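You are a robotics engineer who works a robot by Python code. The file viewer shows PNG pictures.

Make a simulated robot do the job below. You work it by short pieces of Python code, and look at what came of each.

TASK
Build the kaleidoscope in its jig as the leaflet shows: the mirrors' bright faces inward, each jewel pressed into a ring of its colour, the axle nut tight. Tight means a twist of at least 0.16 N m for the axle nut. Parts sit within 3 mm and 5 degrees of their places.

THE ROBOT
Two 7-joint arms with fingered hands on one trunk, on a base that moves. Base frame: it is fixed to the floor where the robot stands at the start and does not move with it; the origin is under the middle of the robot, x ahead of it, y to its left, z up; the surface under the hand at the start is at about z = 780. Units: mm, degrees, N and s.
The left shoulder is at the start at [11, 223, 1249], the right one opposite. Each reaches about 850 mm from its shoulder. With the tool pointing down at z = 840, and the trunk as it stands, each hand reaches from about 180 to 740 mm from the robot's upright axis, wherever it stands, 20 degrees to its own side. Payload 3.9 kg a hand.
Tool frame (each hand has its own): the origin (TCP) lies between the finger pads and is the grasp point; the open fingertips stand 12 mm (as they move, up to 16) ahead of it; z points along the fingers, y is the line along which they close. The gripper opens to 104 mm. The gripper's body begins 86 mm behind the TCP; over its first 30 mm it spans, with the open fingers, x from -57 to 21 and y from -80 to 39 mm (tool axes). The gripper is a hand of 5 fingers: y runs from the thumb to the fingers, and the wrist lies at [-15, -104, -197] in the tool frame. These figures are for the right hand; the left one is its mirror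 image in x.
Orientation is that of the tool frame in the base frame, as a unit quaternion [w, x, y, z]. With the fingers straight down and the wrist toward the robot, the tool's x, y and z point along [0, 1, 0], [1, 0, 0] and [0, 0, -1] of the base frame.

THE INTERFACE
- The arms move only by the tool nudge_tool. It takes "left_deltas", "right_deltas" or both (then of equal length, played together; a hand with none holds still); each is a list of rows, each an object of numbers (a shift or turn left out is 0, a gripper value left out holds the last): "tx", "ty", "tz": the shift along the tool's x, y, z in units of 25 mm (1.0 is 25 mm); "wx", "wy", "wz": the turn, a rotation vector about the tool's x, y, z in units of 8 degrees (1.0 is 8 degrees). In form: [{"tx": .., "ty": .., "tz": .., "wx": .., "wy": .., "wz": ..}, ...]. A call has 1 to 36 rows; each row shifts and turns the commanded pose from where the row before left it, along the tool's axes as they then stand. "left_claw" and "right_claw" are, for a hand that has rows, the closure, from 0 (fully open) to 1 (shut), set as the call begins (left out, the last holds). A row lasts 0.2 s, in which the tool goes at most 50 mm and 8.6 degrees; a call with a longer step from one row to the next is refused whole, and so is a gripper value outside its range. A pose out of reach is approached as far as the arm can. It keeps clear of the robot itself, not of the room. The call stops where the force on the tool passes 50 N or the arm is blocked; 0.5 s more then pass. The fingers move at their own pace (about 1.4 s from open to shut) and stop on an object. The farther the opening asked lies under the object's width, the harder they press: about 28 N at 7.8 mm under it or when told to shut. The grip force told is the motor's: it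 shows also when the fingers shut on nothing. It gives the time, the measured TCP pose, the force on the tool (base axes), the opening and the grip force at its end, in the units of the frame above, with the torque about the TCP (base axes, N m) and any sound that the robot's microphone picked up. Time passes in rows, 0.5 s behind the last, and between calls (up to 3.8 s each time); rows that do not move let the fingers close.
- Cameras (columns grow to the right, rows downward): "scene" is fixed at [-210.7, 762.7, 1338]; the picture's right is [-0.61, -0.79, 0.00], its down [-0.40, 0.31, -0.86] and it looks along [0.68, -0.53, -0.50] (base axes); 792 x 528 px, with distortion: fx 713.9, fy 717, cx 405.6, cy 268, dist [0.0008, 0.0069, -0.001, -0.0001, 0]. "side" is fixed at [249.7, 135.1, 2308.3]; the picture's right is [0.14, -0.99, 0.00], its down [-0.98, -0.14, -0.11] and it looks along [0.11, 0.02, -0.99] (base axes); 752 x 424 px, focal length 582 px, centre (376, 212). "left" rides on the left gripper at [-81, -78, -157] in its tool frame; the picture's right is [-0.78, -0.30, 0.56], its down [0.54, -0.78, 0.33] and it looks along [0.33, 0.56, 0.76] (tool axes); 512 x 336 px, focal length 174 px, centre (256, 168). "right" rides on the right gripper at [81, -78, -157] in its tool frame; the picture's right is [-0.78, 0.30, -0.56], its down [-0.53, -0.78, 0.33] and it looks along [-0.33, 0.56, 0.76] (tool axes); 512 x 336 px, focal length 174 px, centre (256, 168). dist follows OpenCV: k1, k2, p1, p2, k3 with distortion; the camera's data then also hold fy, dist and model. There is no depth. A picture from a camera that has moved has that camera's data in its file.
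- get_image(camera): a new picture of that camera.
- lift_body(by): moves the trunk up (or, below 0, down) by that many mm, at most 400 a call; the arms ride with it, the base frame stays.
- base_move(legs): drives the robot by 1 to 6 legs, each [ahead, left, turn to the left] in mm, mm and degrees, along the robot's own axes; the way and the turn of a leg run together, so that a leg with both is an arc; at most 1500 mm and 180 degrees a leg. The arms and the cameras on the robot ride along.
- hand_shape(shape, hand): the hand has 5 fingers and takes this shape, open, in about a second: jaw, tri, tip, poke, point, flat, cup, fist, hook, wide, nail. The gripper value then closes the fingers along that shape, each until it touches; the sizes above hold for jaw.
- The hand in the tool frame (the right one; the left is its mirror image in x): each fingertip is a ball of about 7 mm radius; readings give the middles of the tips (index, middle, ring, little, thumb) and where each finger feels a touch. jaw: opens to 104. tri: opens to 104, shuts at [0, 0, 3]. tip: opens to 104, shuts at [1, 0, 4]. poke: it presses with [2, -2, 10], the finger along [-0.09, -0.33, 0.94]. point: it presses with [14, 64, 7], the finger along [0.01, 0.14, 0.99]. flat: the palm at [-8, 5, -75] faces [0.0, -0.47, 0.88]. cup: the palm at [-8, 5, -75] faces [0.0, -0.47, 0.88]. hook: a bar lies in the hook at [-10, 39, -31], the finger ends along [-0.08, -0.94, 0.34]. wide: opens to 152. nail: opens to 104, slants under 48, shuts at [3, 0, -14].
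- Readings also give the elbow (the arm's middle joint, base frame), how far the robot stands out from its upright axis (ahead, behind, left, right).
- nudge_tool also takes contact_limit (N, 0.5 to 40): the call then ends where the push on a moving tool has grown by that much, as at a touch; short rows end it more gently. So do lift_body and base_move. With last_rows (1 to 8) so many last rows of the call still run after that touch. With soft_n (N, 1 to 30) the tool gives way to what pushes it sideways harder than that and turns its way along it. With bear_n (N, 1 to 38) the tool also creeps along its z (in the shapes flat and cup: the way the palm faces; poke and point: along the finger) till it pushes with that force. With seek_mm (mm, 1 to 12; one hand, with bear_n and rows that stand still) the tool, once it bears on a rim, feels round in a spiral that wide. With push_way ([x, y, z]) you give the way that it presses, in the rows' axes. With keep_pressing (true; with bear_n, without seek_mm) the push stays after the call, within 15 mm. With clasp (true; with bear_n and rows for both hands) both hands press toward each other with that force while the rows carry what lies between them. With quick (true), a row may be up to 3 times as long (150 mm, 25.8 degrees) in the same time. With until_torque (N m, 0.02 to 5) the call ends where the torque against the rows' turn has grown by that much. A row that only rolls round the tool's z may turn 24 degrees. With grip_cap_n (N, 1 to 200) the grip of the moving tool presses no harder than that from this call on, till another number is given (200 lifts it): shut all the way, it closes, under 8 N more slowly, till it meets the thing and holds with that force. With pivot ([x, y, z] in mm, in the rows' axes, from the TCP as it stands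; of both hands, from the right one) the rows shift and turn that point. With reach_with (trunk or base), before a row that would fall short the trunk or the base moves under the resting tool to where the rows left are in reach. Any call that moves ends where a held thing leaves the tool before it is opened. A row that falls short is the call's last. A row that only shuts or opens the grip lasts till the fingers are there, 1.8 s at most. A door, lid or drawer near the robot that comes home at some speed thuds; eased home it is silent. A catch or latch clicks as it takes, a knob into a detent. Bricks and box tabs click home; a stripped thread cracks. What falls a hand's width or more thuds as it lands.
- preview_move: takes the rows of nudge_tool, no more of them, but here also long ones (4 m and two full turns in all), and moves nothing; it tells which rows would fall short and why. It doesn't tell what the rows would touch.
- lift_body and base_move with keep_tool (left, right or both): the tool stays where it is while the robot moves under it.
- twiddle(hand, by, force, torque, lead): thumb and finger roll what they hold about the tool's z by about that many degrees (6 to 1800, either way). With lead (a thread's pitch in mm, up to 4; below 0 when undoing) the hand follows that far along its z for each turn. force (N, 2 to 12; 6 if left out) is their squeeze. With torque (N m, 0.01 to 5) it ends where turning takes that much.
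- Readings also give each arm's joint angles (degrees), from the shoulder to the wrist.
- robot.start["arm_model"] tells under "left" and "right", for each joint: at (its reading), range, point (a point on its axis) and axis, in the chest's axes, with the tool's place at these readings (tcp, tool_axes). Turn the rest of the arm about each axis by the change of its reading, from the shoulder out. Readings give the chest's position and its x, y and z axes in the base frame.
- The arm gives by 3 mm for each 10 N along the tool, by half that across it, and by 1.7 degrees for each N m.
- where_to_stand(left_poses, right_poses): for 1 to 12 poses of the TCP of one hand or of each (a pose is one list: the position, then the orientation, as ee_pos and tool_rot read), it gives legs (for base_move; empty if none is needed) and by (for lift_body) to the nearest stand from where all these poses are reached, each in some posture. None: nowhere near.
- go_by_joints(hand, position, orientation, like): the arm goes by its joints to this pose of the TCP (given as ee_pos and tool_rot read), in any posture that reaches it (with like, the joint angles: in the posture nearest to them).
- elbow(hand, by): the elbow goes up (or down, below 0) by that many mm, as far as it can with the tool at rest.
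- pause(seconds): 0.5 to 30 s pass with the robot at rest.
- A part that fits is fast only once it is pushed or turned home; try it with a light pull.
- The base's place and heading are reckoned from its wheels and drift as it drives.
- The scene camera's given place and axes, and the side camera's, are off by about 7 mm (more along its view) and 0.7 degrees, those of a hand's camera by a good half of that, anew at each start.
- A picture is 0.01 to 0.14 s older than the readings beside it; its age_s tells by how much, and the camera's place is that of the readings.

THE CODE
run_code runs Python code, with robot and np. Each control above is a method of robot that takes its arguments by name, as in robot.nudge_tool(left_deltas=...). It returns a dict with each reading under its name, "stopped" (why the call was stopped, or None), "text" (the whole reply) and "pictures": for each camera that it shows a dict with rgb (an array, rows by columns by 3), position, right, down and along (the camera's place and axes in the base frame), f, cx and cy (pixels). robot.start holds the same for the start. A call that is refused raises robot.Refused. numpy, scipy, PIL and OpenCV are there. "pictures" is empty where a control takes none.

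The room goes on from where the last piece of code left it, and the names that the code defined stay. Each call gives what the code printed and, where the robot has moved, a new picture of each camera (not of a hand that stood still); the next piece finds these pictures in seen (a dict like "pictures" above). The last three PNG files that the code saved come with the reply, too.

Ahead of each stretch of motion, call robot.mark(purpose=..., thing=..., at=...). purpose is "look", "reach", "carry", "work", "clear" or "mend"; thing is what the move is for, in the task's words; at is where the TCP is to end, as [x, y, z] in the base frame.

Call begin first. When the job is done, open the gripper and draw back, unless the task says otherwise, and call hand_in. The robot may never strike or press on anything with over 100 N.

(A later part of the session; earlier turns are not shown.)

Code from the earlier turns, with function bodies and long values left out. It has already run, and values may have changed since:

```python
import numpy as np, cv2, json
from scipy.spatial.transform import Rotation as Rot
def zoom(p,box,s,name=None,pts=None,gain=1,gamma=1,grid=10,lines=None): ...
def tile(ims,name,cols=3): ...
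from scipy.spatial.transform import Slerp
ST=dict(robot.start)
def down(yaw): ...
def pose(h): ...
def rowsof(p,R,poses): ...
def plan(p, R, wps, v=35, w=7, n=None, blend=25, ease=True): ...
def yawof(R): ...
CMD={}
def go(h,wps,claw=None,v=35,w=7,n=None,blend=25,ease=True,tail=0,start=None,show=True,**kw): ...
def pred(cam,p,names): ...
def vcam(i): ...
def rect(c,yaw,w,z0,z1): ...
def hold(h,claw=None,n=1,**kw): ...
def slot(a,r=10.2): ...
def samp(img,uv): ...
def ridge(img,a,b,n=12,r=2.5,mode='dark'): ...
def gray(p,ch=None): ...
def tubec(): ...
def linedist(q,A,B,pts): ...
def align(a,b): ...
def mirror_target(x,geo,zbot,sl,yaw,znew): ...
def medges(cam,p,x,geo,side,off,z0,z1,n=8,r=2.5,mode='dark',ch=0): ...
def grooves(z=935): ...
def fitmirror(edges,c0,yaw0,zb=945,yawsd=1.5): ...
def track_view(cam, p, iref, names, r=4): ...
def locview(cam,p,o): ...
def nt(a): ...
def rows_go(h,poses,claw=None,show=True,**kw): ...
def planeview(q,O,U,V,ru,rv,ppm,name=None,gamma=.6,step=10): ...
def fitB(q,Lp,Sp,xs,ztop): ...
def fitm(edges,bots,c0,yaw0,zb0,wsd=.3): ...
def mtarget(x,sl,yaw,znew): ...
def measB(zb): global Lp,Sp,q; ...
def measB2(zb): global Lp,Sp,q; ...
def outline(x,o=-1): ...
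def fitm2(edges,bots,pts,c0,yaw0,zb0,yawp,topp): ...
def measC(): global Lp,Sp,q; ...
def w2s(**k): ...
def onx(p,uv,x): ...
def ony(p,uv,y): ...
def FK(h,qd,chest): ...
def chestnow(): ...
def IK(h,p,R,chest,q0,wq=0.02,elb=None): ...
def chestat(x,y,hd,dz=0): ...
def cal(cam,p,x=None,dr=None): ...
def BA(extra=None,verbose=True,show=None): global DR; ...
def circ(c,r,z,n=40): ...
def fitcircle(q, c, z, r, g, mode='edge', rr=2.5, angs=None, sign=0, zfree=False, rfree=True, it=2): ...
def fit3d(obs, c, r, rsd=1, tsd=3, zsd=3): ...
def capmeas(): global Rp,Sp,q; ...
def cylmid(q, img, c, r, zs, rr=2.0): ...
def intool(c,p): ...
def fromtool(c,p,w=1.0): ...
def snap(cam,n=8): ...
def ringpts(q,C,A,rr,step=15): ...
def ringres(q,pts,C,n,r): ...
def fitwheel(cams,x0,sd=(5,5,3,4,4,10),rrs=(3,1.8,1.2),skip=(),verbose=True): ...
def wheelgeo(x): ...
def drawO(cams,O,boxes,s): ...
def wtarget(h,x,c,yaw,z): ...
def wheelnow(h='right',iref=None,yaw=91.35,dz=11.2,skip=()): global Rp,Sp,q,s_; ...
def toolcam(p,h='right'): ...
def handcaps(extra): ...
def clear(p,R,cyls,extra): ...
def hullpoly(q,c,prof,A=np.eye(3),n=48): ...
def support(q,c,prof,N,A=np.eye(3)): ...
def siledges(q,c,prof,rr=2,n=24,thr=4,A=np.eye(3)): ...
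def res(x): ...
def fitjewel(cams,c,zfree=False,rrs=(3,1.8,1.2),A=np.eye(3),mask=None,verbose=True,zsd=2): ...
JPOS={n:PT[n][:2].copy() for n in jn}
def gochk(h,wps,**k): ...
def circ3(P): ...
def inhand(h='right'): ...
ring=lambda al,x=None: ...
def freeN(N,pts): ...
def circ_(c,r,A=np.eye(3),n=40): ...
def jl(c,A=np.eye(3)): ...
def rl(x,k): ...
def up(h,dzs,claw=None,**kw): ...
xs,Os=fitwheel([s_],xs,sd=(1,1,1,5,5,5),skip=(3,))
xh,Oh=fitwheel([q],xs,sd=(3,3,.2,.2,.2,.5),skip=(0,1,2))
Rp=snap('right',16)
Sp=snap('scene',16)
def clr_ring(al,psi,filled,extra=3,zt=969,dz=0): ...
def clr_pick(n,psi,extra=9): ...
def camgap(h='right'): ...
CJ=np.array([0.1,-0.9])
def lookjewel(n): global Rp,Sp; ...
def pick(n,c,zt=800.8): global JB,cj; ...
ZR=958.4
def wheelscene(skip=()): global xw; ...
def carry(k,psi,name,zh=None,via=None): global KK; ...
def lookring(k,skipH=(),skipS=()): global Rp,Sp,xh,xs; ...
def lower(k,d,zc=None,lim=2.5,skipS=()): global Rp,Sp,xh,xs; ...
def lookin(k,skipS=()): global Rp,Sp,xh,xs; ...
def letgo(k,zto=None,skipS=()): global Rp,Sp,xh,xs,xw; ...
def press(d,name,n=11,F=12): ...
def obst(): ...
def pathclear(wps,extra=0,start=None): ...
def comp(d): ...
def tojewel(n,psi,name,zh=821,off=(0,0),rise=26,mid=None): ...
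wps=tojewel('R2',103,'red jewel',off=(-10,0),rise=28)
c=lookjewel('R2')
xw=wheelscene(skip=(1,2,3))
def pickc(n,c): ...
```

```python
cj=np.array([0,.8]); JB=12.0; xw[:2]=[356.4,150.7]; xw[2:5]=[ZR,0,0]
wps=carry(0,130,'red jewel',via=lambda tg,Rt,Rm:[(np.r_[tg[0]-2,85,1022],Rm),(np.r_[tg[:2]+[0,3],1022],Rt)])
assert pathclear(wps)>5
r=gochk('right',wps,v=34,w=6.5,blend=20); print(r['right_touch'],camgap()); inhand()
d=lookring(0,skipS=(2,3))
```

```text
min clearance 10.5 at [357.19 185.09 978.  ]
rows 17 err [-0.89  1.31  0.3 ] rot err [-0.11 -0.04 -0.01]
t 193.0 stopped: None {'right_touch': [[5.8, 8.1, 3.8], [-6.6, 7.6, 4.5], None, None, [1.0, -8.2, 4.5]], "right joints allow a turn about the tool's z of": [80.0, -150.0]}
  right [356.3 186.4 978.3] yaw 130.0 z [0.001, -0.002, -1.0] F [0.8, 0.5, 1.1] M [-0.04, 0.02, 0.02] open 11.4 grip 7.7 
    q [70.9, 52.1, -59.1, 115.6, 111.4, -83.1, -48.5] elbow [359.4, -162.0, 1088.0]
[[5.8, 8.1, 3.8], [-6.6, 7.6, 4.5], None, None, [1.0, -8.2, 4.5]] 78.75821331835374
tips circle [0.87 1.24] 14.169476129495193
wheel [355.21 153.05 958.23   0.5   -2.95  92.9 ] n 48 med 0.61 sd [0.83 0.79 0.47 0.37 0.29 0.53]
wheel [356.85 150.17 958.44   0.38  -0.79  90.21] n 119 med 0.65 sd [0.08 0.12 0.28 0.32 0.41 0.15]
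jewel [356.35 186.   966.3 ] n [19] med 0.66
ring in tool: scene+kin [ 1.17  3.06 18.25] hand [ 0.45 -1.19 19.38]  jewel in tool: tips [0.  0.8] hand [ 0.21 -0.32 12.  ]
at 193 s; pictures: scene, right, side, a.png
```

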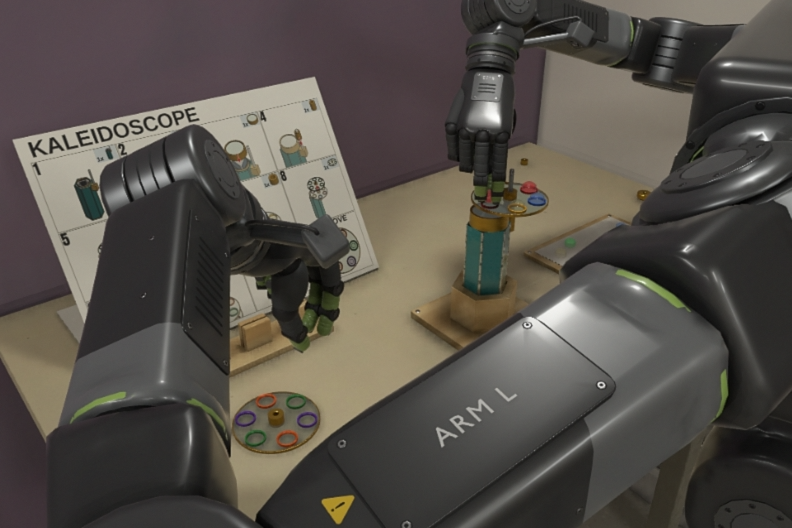

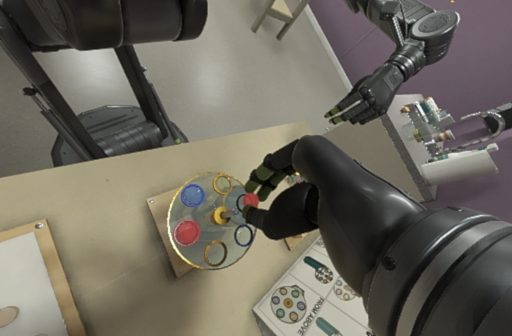

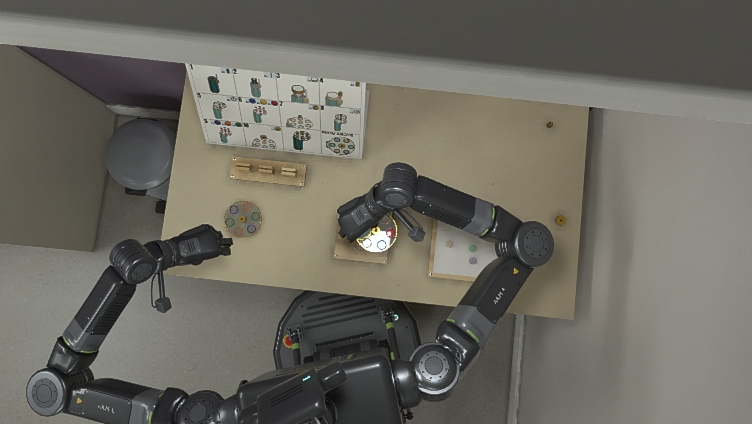

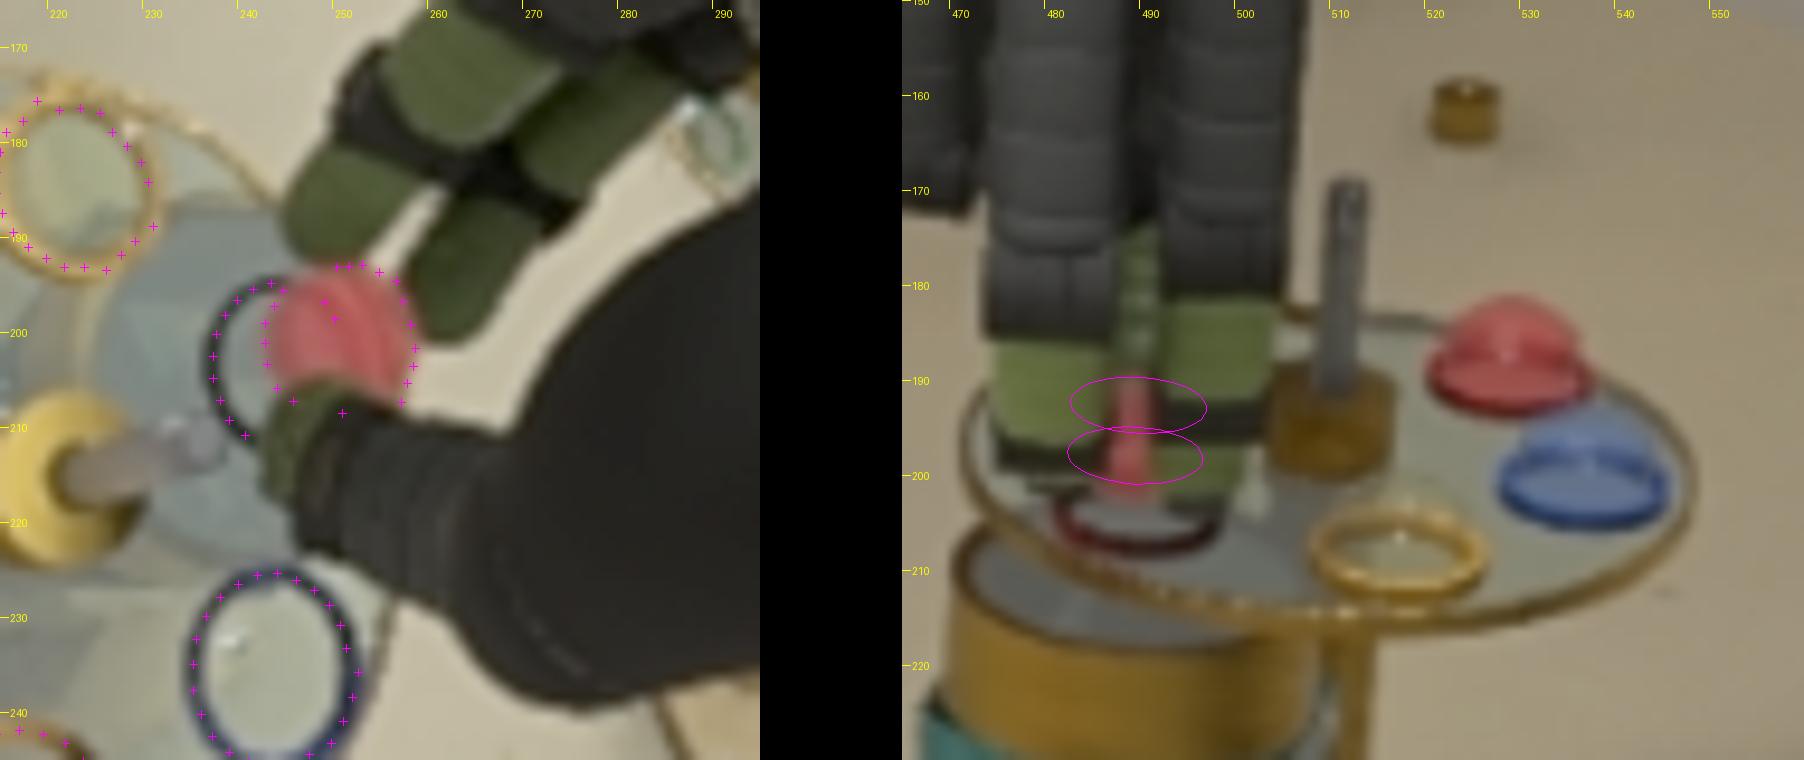

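```python
def lookin(k,skipS=()):
    global Rp,Sp,xs,xh
    Rp=snap('right',16); Sp=snap('scene',16); q=cal('right',Rp); s_=cal('scene',Sp); p,R=pose('right')
    t=nt(xw[5]+60*k)[0]*4.3; xs=np.r_[xw[:2],ZR+.6,t[0],t[1],xw[5]]
    xh,Oh=fitwheel([q],xs,sd=(3,3,1,1,1,3)); xs[5]=xh[5]
    rs,rh=wheelgeo(xs)[1][k],wheelgeo(xh)[1][k]
    print('ring in tool: kin',R.T@(rs-p),'hand',R.T@(rh-p),'jewel',cj,JB)
    tile([zoom(Rp,(220,170,290,240),11,gamma=.7),zoom(Sp,(465,140,560,220),9.5,gamma=.8)],'a.png')
def letgo(k,zto=None):
    global Rp,Sp,xs,xh,xw
    p,R=pose('right'); dz=(ZR+24.5 if zto is None else zto)-p[2]
    up('right',[0,dz*.2,dz*.4,dz*.4],claw=1-(ST['right_opening']+6)/104)
    Rp=snap('right',16); Sp=snap('scene',16); q=cal('right',Rp); s_=cal('scene',Sp); p,R=pose('right')
    xs=np.r_[xw[:2],ZR,0,0,xs[5]]; xh,Oh=fitwheel([q],xs,sd=(3,3,.5,.5,.5,3)); xs[5]=xh[5]
    rs,rh=wheelgeo(xs)[1][k],wheelgeo(xh)[1][k]
    print('ring in tool: kin',R.T@(rs-p),'hand',R.T@(rh-p))
    tile([zoom(Rp,(220,170,290,240),11,gamma=.7),zoom(Sp,(465,140,560,220),9.5,gamma=.8)],'a.png')
    return (R.T@(rs-p)+2*R.T@(rh-p))[:2]/3
lower(0,comp([.3,-1.2]))
```

```text
shift [ 0.19 -0.09]
194.8 stopped in row 6 (right hand): the force on the tool changed by as much as was asked; the commanded pose now lies on the row's line, as far along as the tool got [355.3 185.2 968.8] want [356.22 186.21] F [0.2, 0.5, 0.5] [[5.9, 7.1, 4.2], [-5.8, 6.5, 6.0], None, None, [-0.4, -7.9, 5.3]] None
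wheel [355.87 149.73 958.3   -2.12   4.18  90.32] n 112 med 0.70 sd [0.1  0.17 0.36 0.41 0.37 0.16]
ring in tool: kin [-0.96 -0.25 12.42] hand [ 0.03 -0.68 13.05] jewel [0.  0.8] 12.0
at 195 s; pictures: scene, right, side, a.png
```

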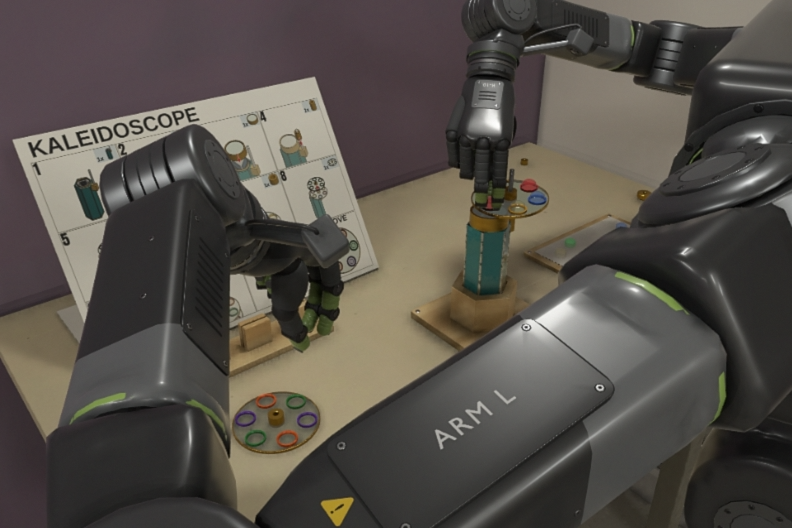

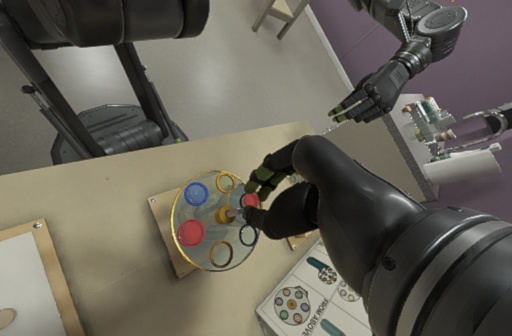

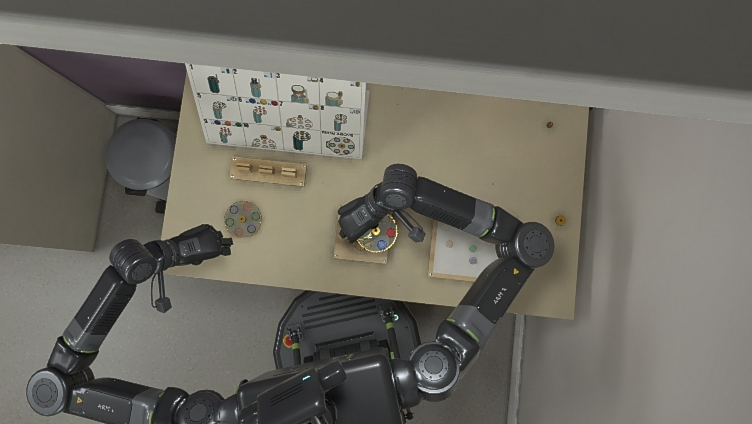

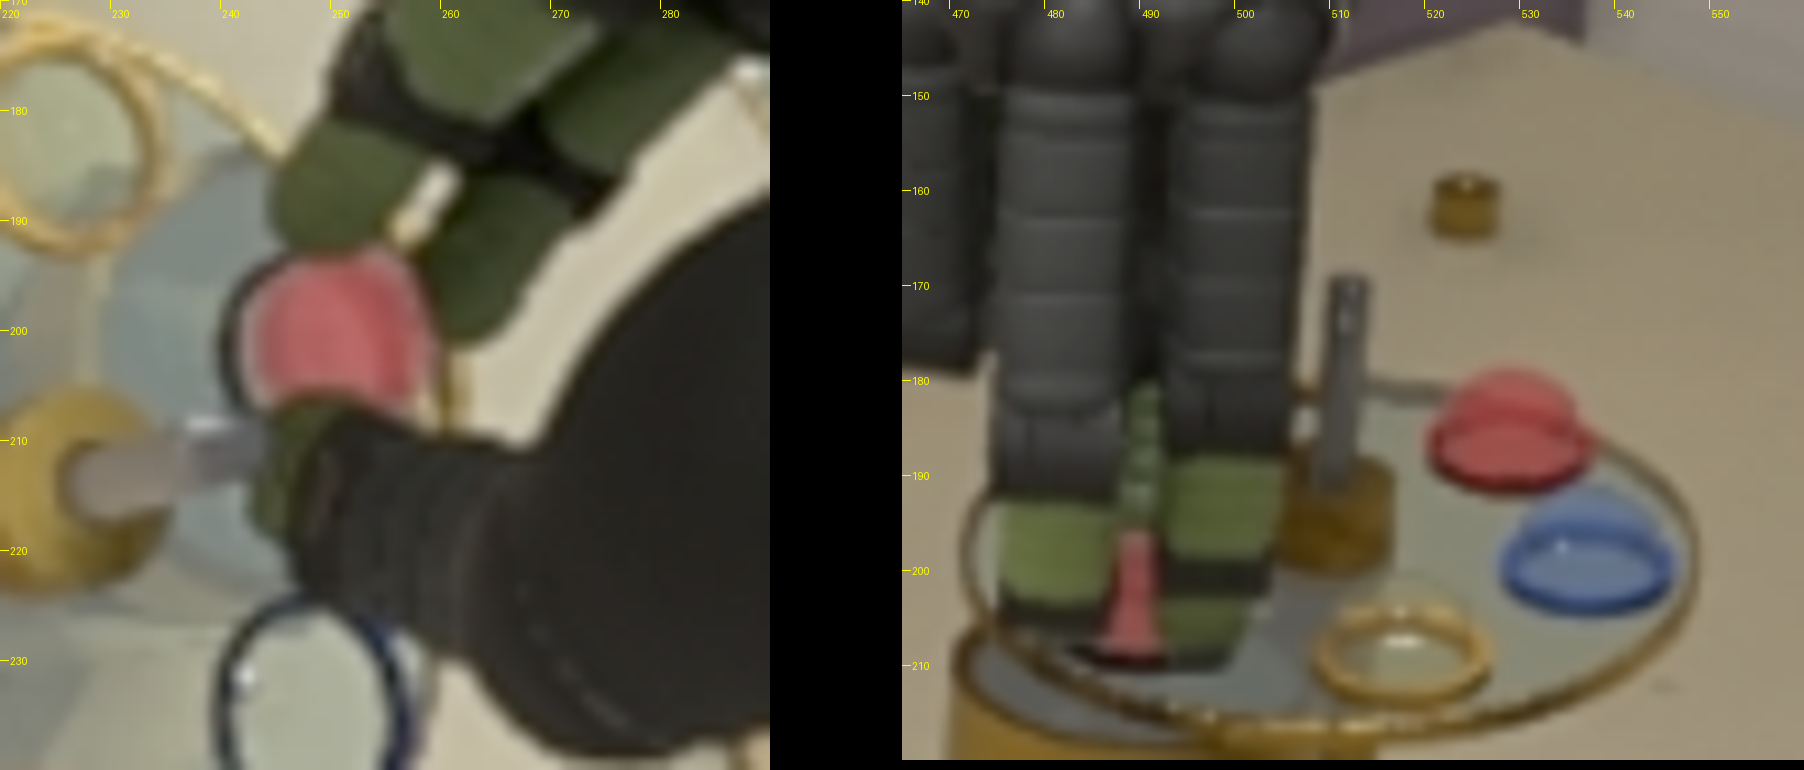

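```python
d=letgo(0)
```

```text
t 196.6 None [355.9 186.1 981.1] F [0.0, -0.3, -0.2] open 15.8 touch None heard None
wheel [356.7  149.45 958.43  -0.12  -0.09  91.57] n 118 med 0.66 sd [0.09 0.13 0.31 0.37 0.37 0.16]
ring in tool: kin [ 0.6   0.02 22.7 ] hand [ 1.18 -1.13 22.62]
at 197 s; pictures: scene, right, side, a.png
```

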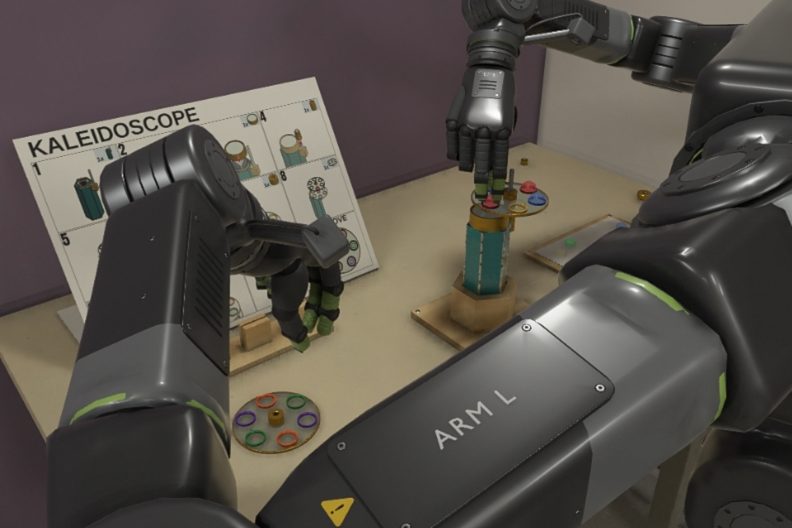

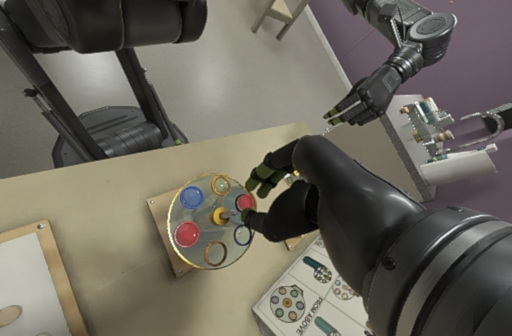

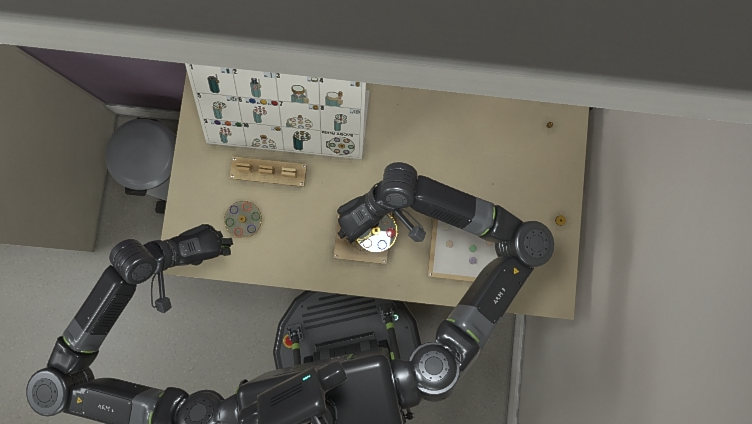

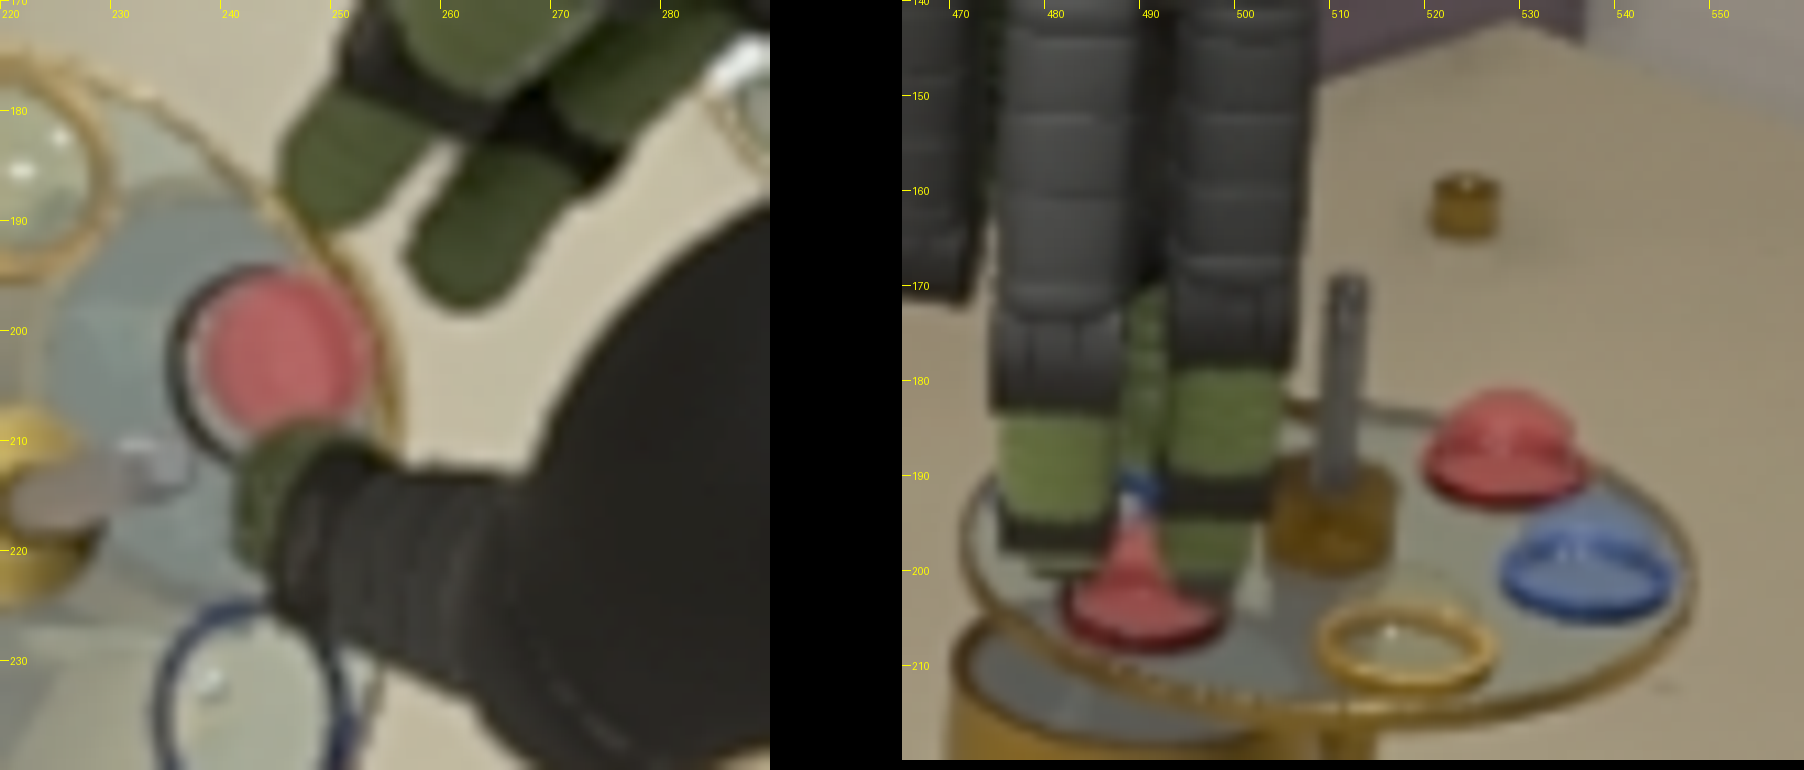

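```python
r=press([0.2,-.4],'red jewel')
```

```text
199.3 None [355.6 186.7 975.1] F [1.4, 1.6, 12.3] [None, [-5.1, -0.5, 8.0], None, None, [0.5, -3.4, 7.9]] [[9.1, 1.1, 4.1], [-8.5, 3.2, 2.7], [-24.9, -5.9, -61.8], [-36.5, -7.0, -65.6], [0.4, -5.1, 2.2]] HEARD snap
at 199 s; pictures: scene, right, side, a.png
```

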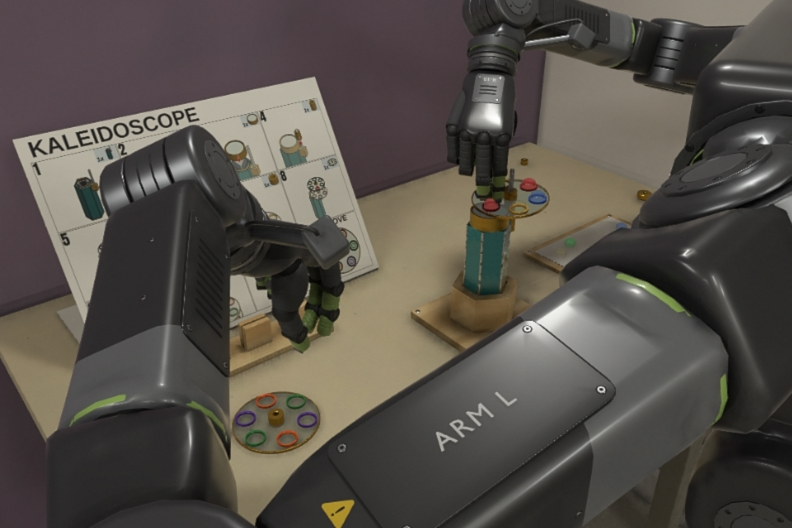

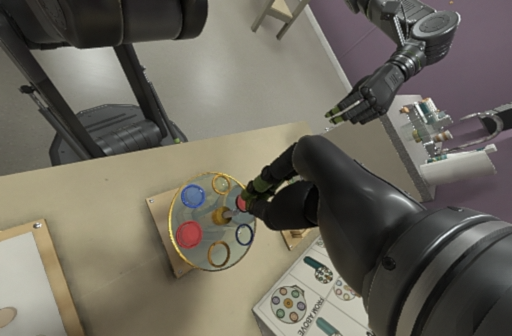

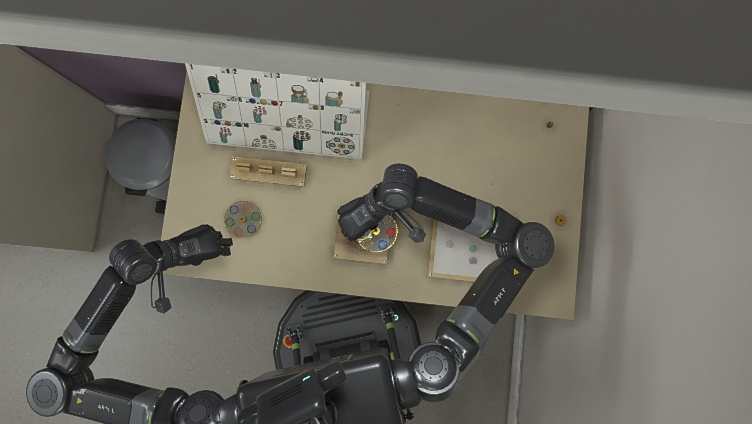

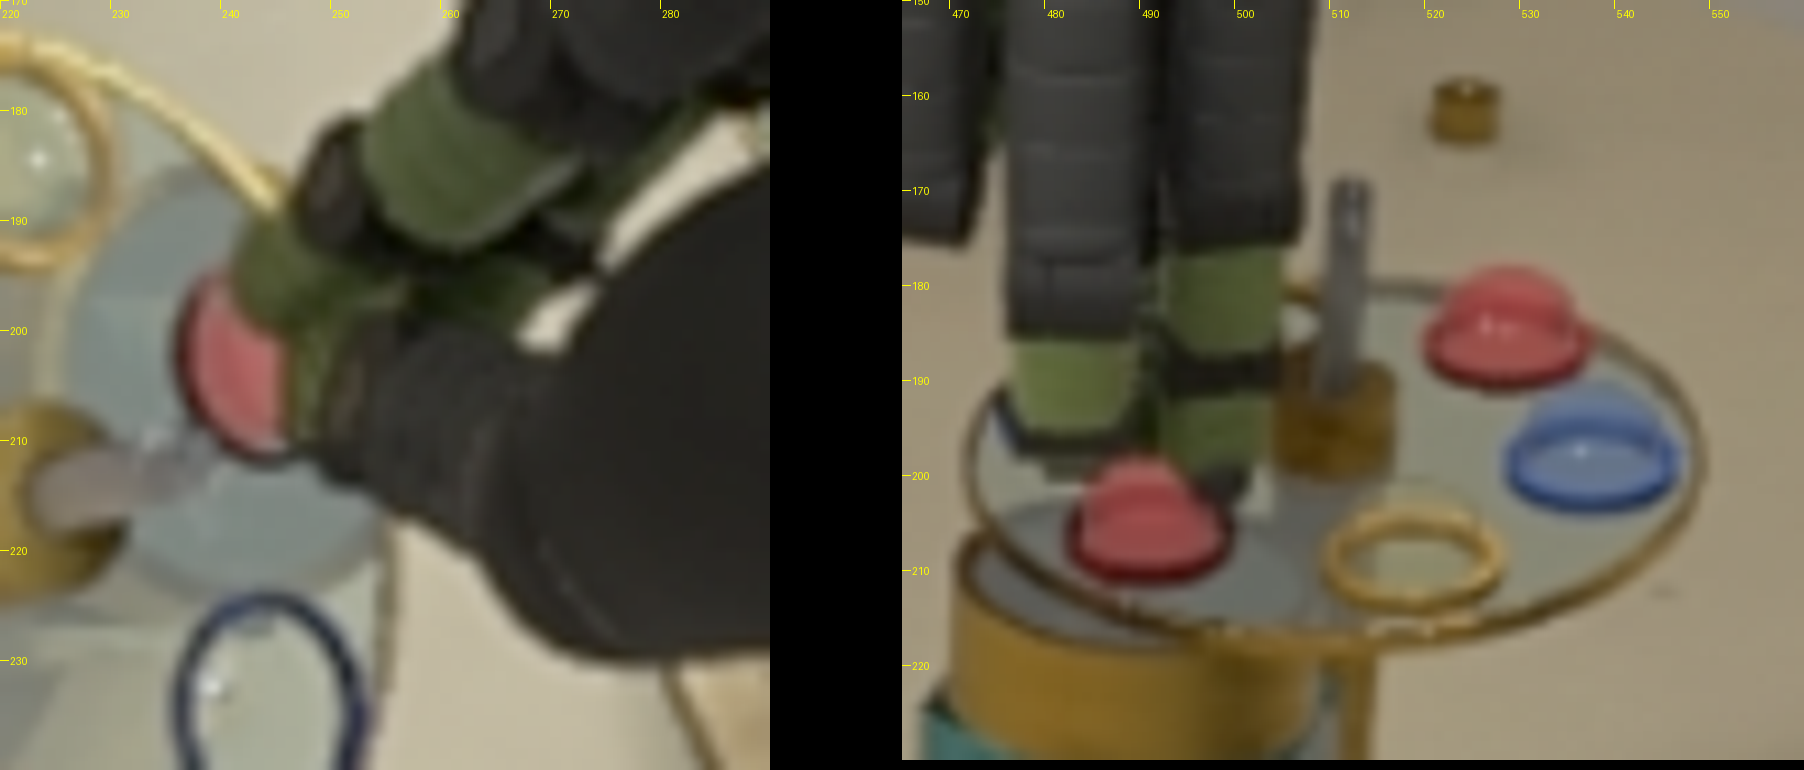

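```python
xw[5]=91.5
print([ (ps,round(float(clr_pick('Y1',ps,5.5)),1)) for ps in range(60,135,10)])
wps=tojewel('Y1',80,'yellow jewel',off=(0,3),rise=52)
wps[1]=(np.array([372,80,wps[0][0][2]]),wps[1][1])
assert pathclear(wps,extra=5.5)>4
FILLED=[3,2,1,0]
r=gochk('right',wps,claw=.81,v=34,w=6.5,blend=20)
c=lookjewel('Y1'); xs=wheelscene(skip=()); xw[5]=xs[5]
```

```text
[(60, 12.9), (70, 9.4), (80, 6.1), (90, 3.4), (100, 1.7), (110, 1.2), (120, 2.0), (130, 4.0)]
min clearance 9.1 at [355.6 186.8 976.9]
rows 14 err [ 1.18 -3.86 -4.  ] rot err [-0.3   0.49 -0.1 ]
t 203.1 stopped: None {"right joints allow a turn about the tool's z of": [20.0, -160.0]}
  right [405.6 -31.2 817. ] yaw 79.9 z [-0.008, -0.005, -1.0] F [-0.5, -0.1, -0.6] M [-0.02, 0.0, 0.0] open 18.1 grip 0.1 
    q [42.2, 93.5, -69.0, 114.9, 115.2, -36.4, -59.8] elbow [198.3, -307.9, 1164.5]
jewel [404.74 -27.98 789.5 ] n [20] med 0.89
map [404.17 -28.21] in tool [ 1.21  3.2  27.49] map in tool [ 1.73  2.88 27.5 ]
wheel [356.11 150.18 958.42  -0.27  -0.24  93.87] n 111 med 0.63 sd [0.31 0.34 0.19 0.2  0.2  0.38]
at 203 s; pictures: scene, right, side, a.png
```

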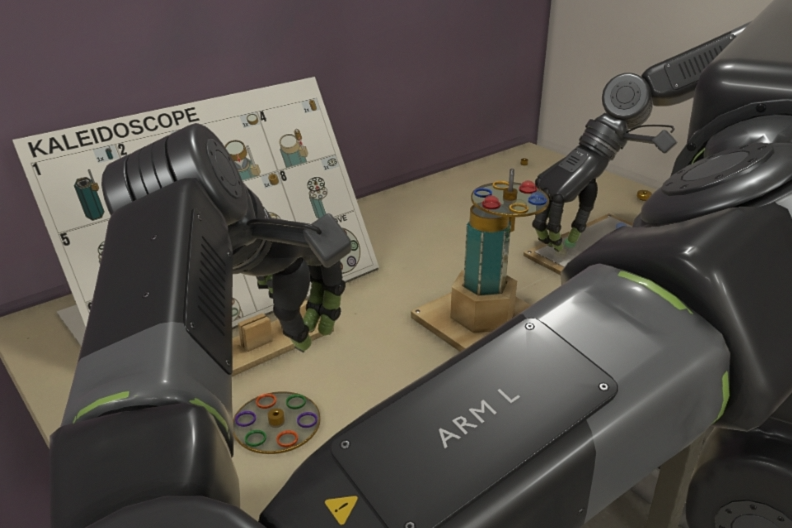

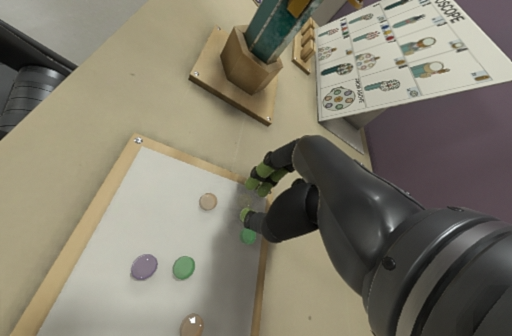

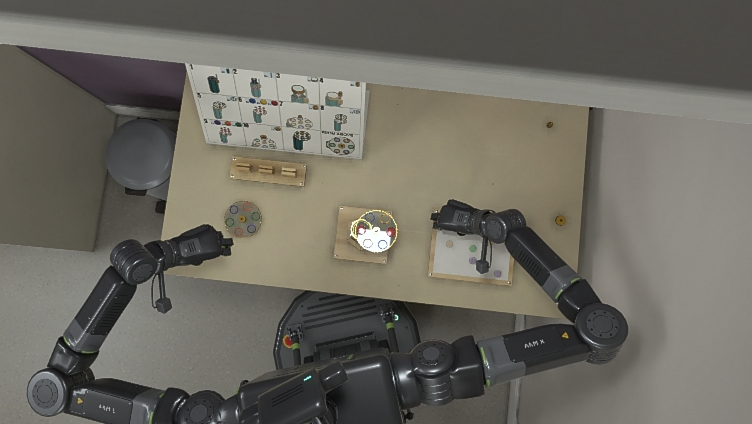

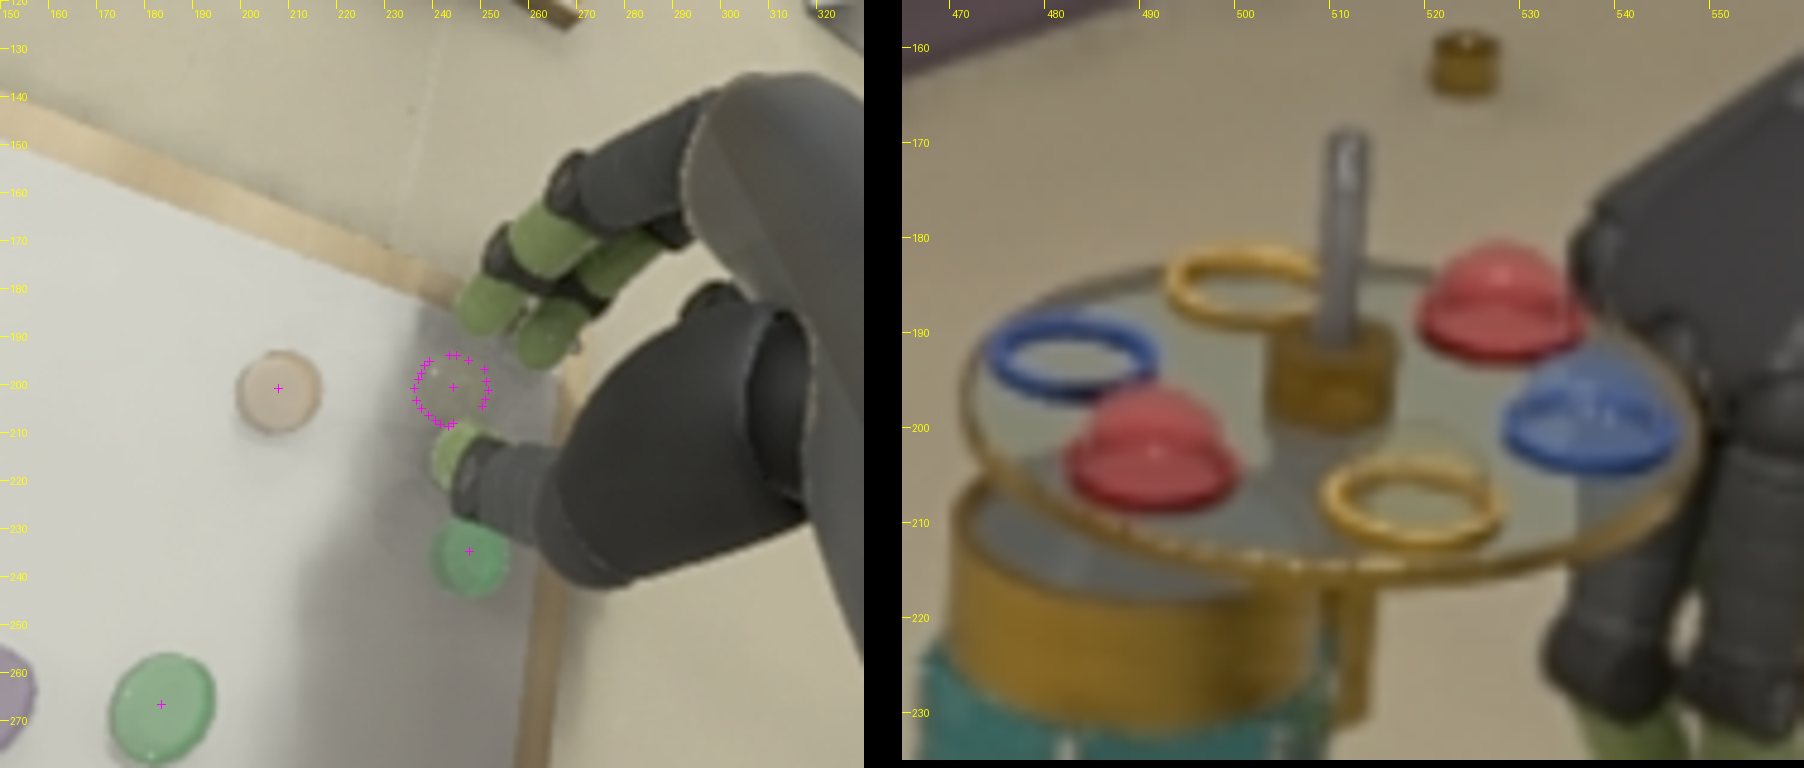

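```python
e=pose('right')[0]-CMD['right'][0]; cc=c.copy(); cc[:2]+=.3*e[:2]
r=pick('Y1',cc)
```

```text
205.0 None [404.3 -27.3 801.5] want [405.35 -28.27] F [-0.6, 0.0, 1.5]
t 205.8 stopped: None {'left_mean force': [0.16, -0.13, 0.03], 'right_mean force': [0.22, -0.28, 2.78], 'right_touch': [[6.1, 11.2, 10.3], [-4.6, 7.6, 4.7], None, None, [-1.1, -8.1, 4.6]], "right joints allow a turn about the tool's z of": [10.0, -160.0]}
  right [403.3 -27.3 802.3] yaw 80.0 z [0.006, -0.003, -1.0] F [-0.1, 1.1, 2.1] M [0.05, 0.0, 0.01] open 7.7 grip 4.2 
    q [40.8, 92.0, -70.1, 114.3, 113.7, -33.6, -60.2] elbow [203.5, -308.0, 1153.1]
  tips [[9.1, 10.1, 5.5], [-8.7, 12.8, 5.1], [-25.4, -7.3, -55.9], [-36.3, -8.2, -62.3], [0.2, -16.3, 4.1]]
tips circle [-1.68 -0.96] 15.45024031224457
JB 12.799999999999955
jewel [404.48 -30.59 789.5 ] n [18] med 0.84
in tool [-1.65 -3.02 12.81]
at 206 s; pictures: scene, right, side, a.png
```

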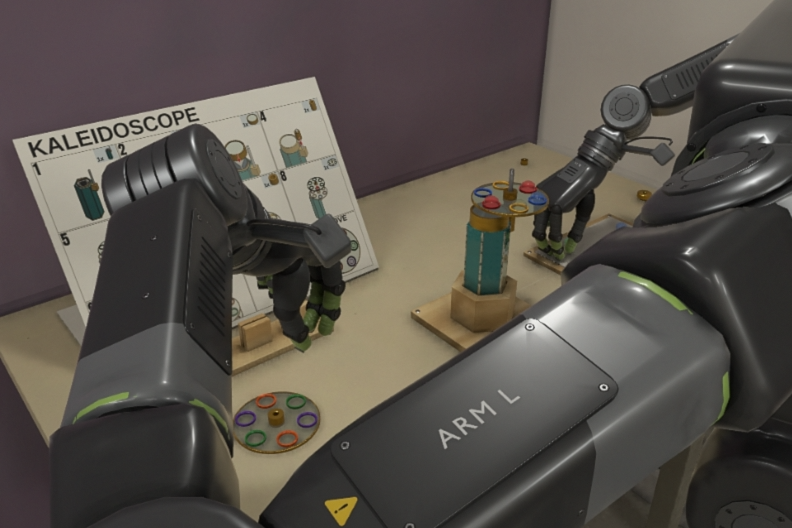

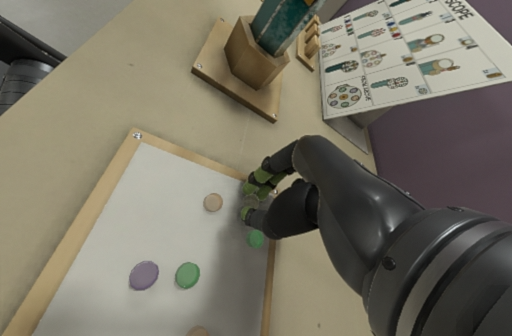

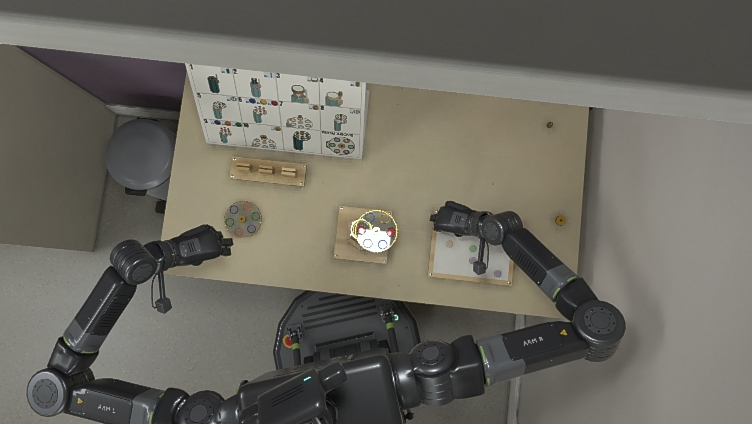

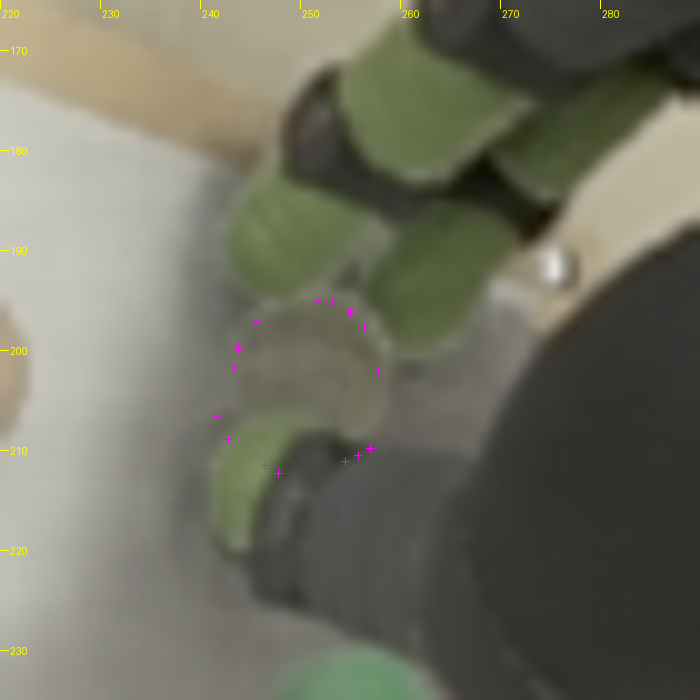

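```python
def gosoft(h,wps,pre=(.8,2,5),**k):
    p,R=pose(h); ps=[(p+[0,0,z],R) for z in pre]; ps+=plan(ps[-1][0],R,wps,v=k.get('v',34),w=k.get('w',6.5),blend=k.get('blend',25))
    pv=robot.preview_move(**{h+'_deltas':rowsof(p,R,ps)}); assert pv['text'].startswith('every row'),pv['text']
    r=rows_go(h,ps); CMD[h]=ps[-1]; return r
cj=np.array([-.6,-.8]); JB=12.2
print([(ps,round(float(clr_ring(xw[5]+240,ps,[xw[5]+180])),1)) for ps in range(60,100,5)])
wps=carry(4,78,'yellow jewel'); assert pathclear(wps)>5
r=gosoft('right',wps); print(r['right_touch'],camgap()); cj=inhand()-[0,.6]
d=lookring(4,skipS=(0,2,3))
```

```text
[(60, 4.1), (65, 5.3), (70, 6.7), (75, 8.1), (80, 9.4), (85, 7.9), (90, 6.5), (95, 5.1)]
min clearance 10.7 at [387.4  136.19 978.2 ]
err [ 0.1   1.21 -0.7 ]
t 209.2 stopped: None {'right_touch': [[5.4, 7.0, 3.8], [-5.0, 8.4, 3.6], None, None, [-0.8, -8.2, 3.9]], "right joints allow a turn about the tool's z of": [50.0, -190.0]}
  right [387.5 137.4 977.5] yaw 78.5 z [-0.006, 0.001, -1.0] F [0.4, -0.4, 0.9] M [-0.01, 0.01, -0.01] open 9.1 grip 6.2 
    q [62.8, 71.0, -52.2, 130.4, 90.6, -66.1, -2.5] elbow [293.6, -248.0, 1108.0]
[[5.4, 7.0, 3.8], [-5.0, 8.4, 3.6], None, None, [-0.8, -8.2, 3.9]] 107.00674344122764
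tips circle [-0.71  1.13] 13.448775644013228
wheel [356.3  150.34 958.45  -0.58  -0.02  92.87] n 53 med 0.40 sd [0.44 0.45 0.27 0.22 0.36 0.37]
wheel [356.91 149.54 958.28  -0.48   0.04  93.53] n 101 med 0.68 sd [0.16 0.15 0.33 0.31 0.27 0.19]
jewel [387.44 137.51 965.3 ] n [14] med 0.68
ring in tool: scene+kin [-0.66 -2.96 18.74] hand [-1.53 -3.23 18.94]  jewel in tool: tips [-0.71  1.03] hand [ 0.01  0.11 12.2 ]
at 209 s; pictures: scene, right, side, a.png
```

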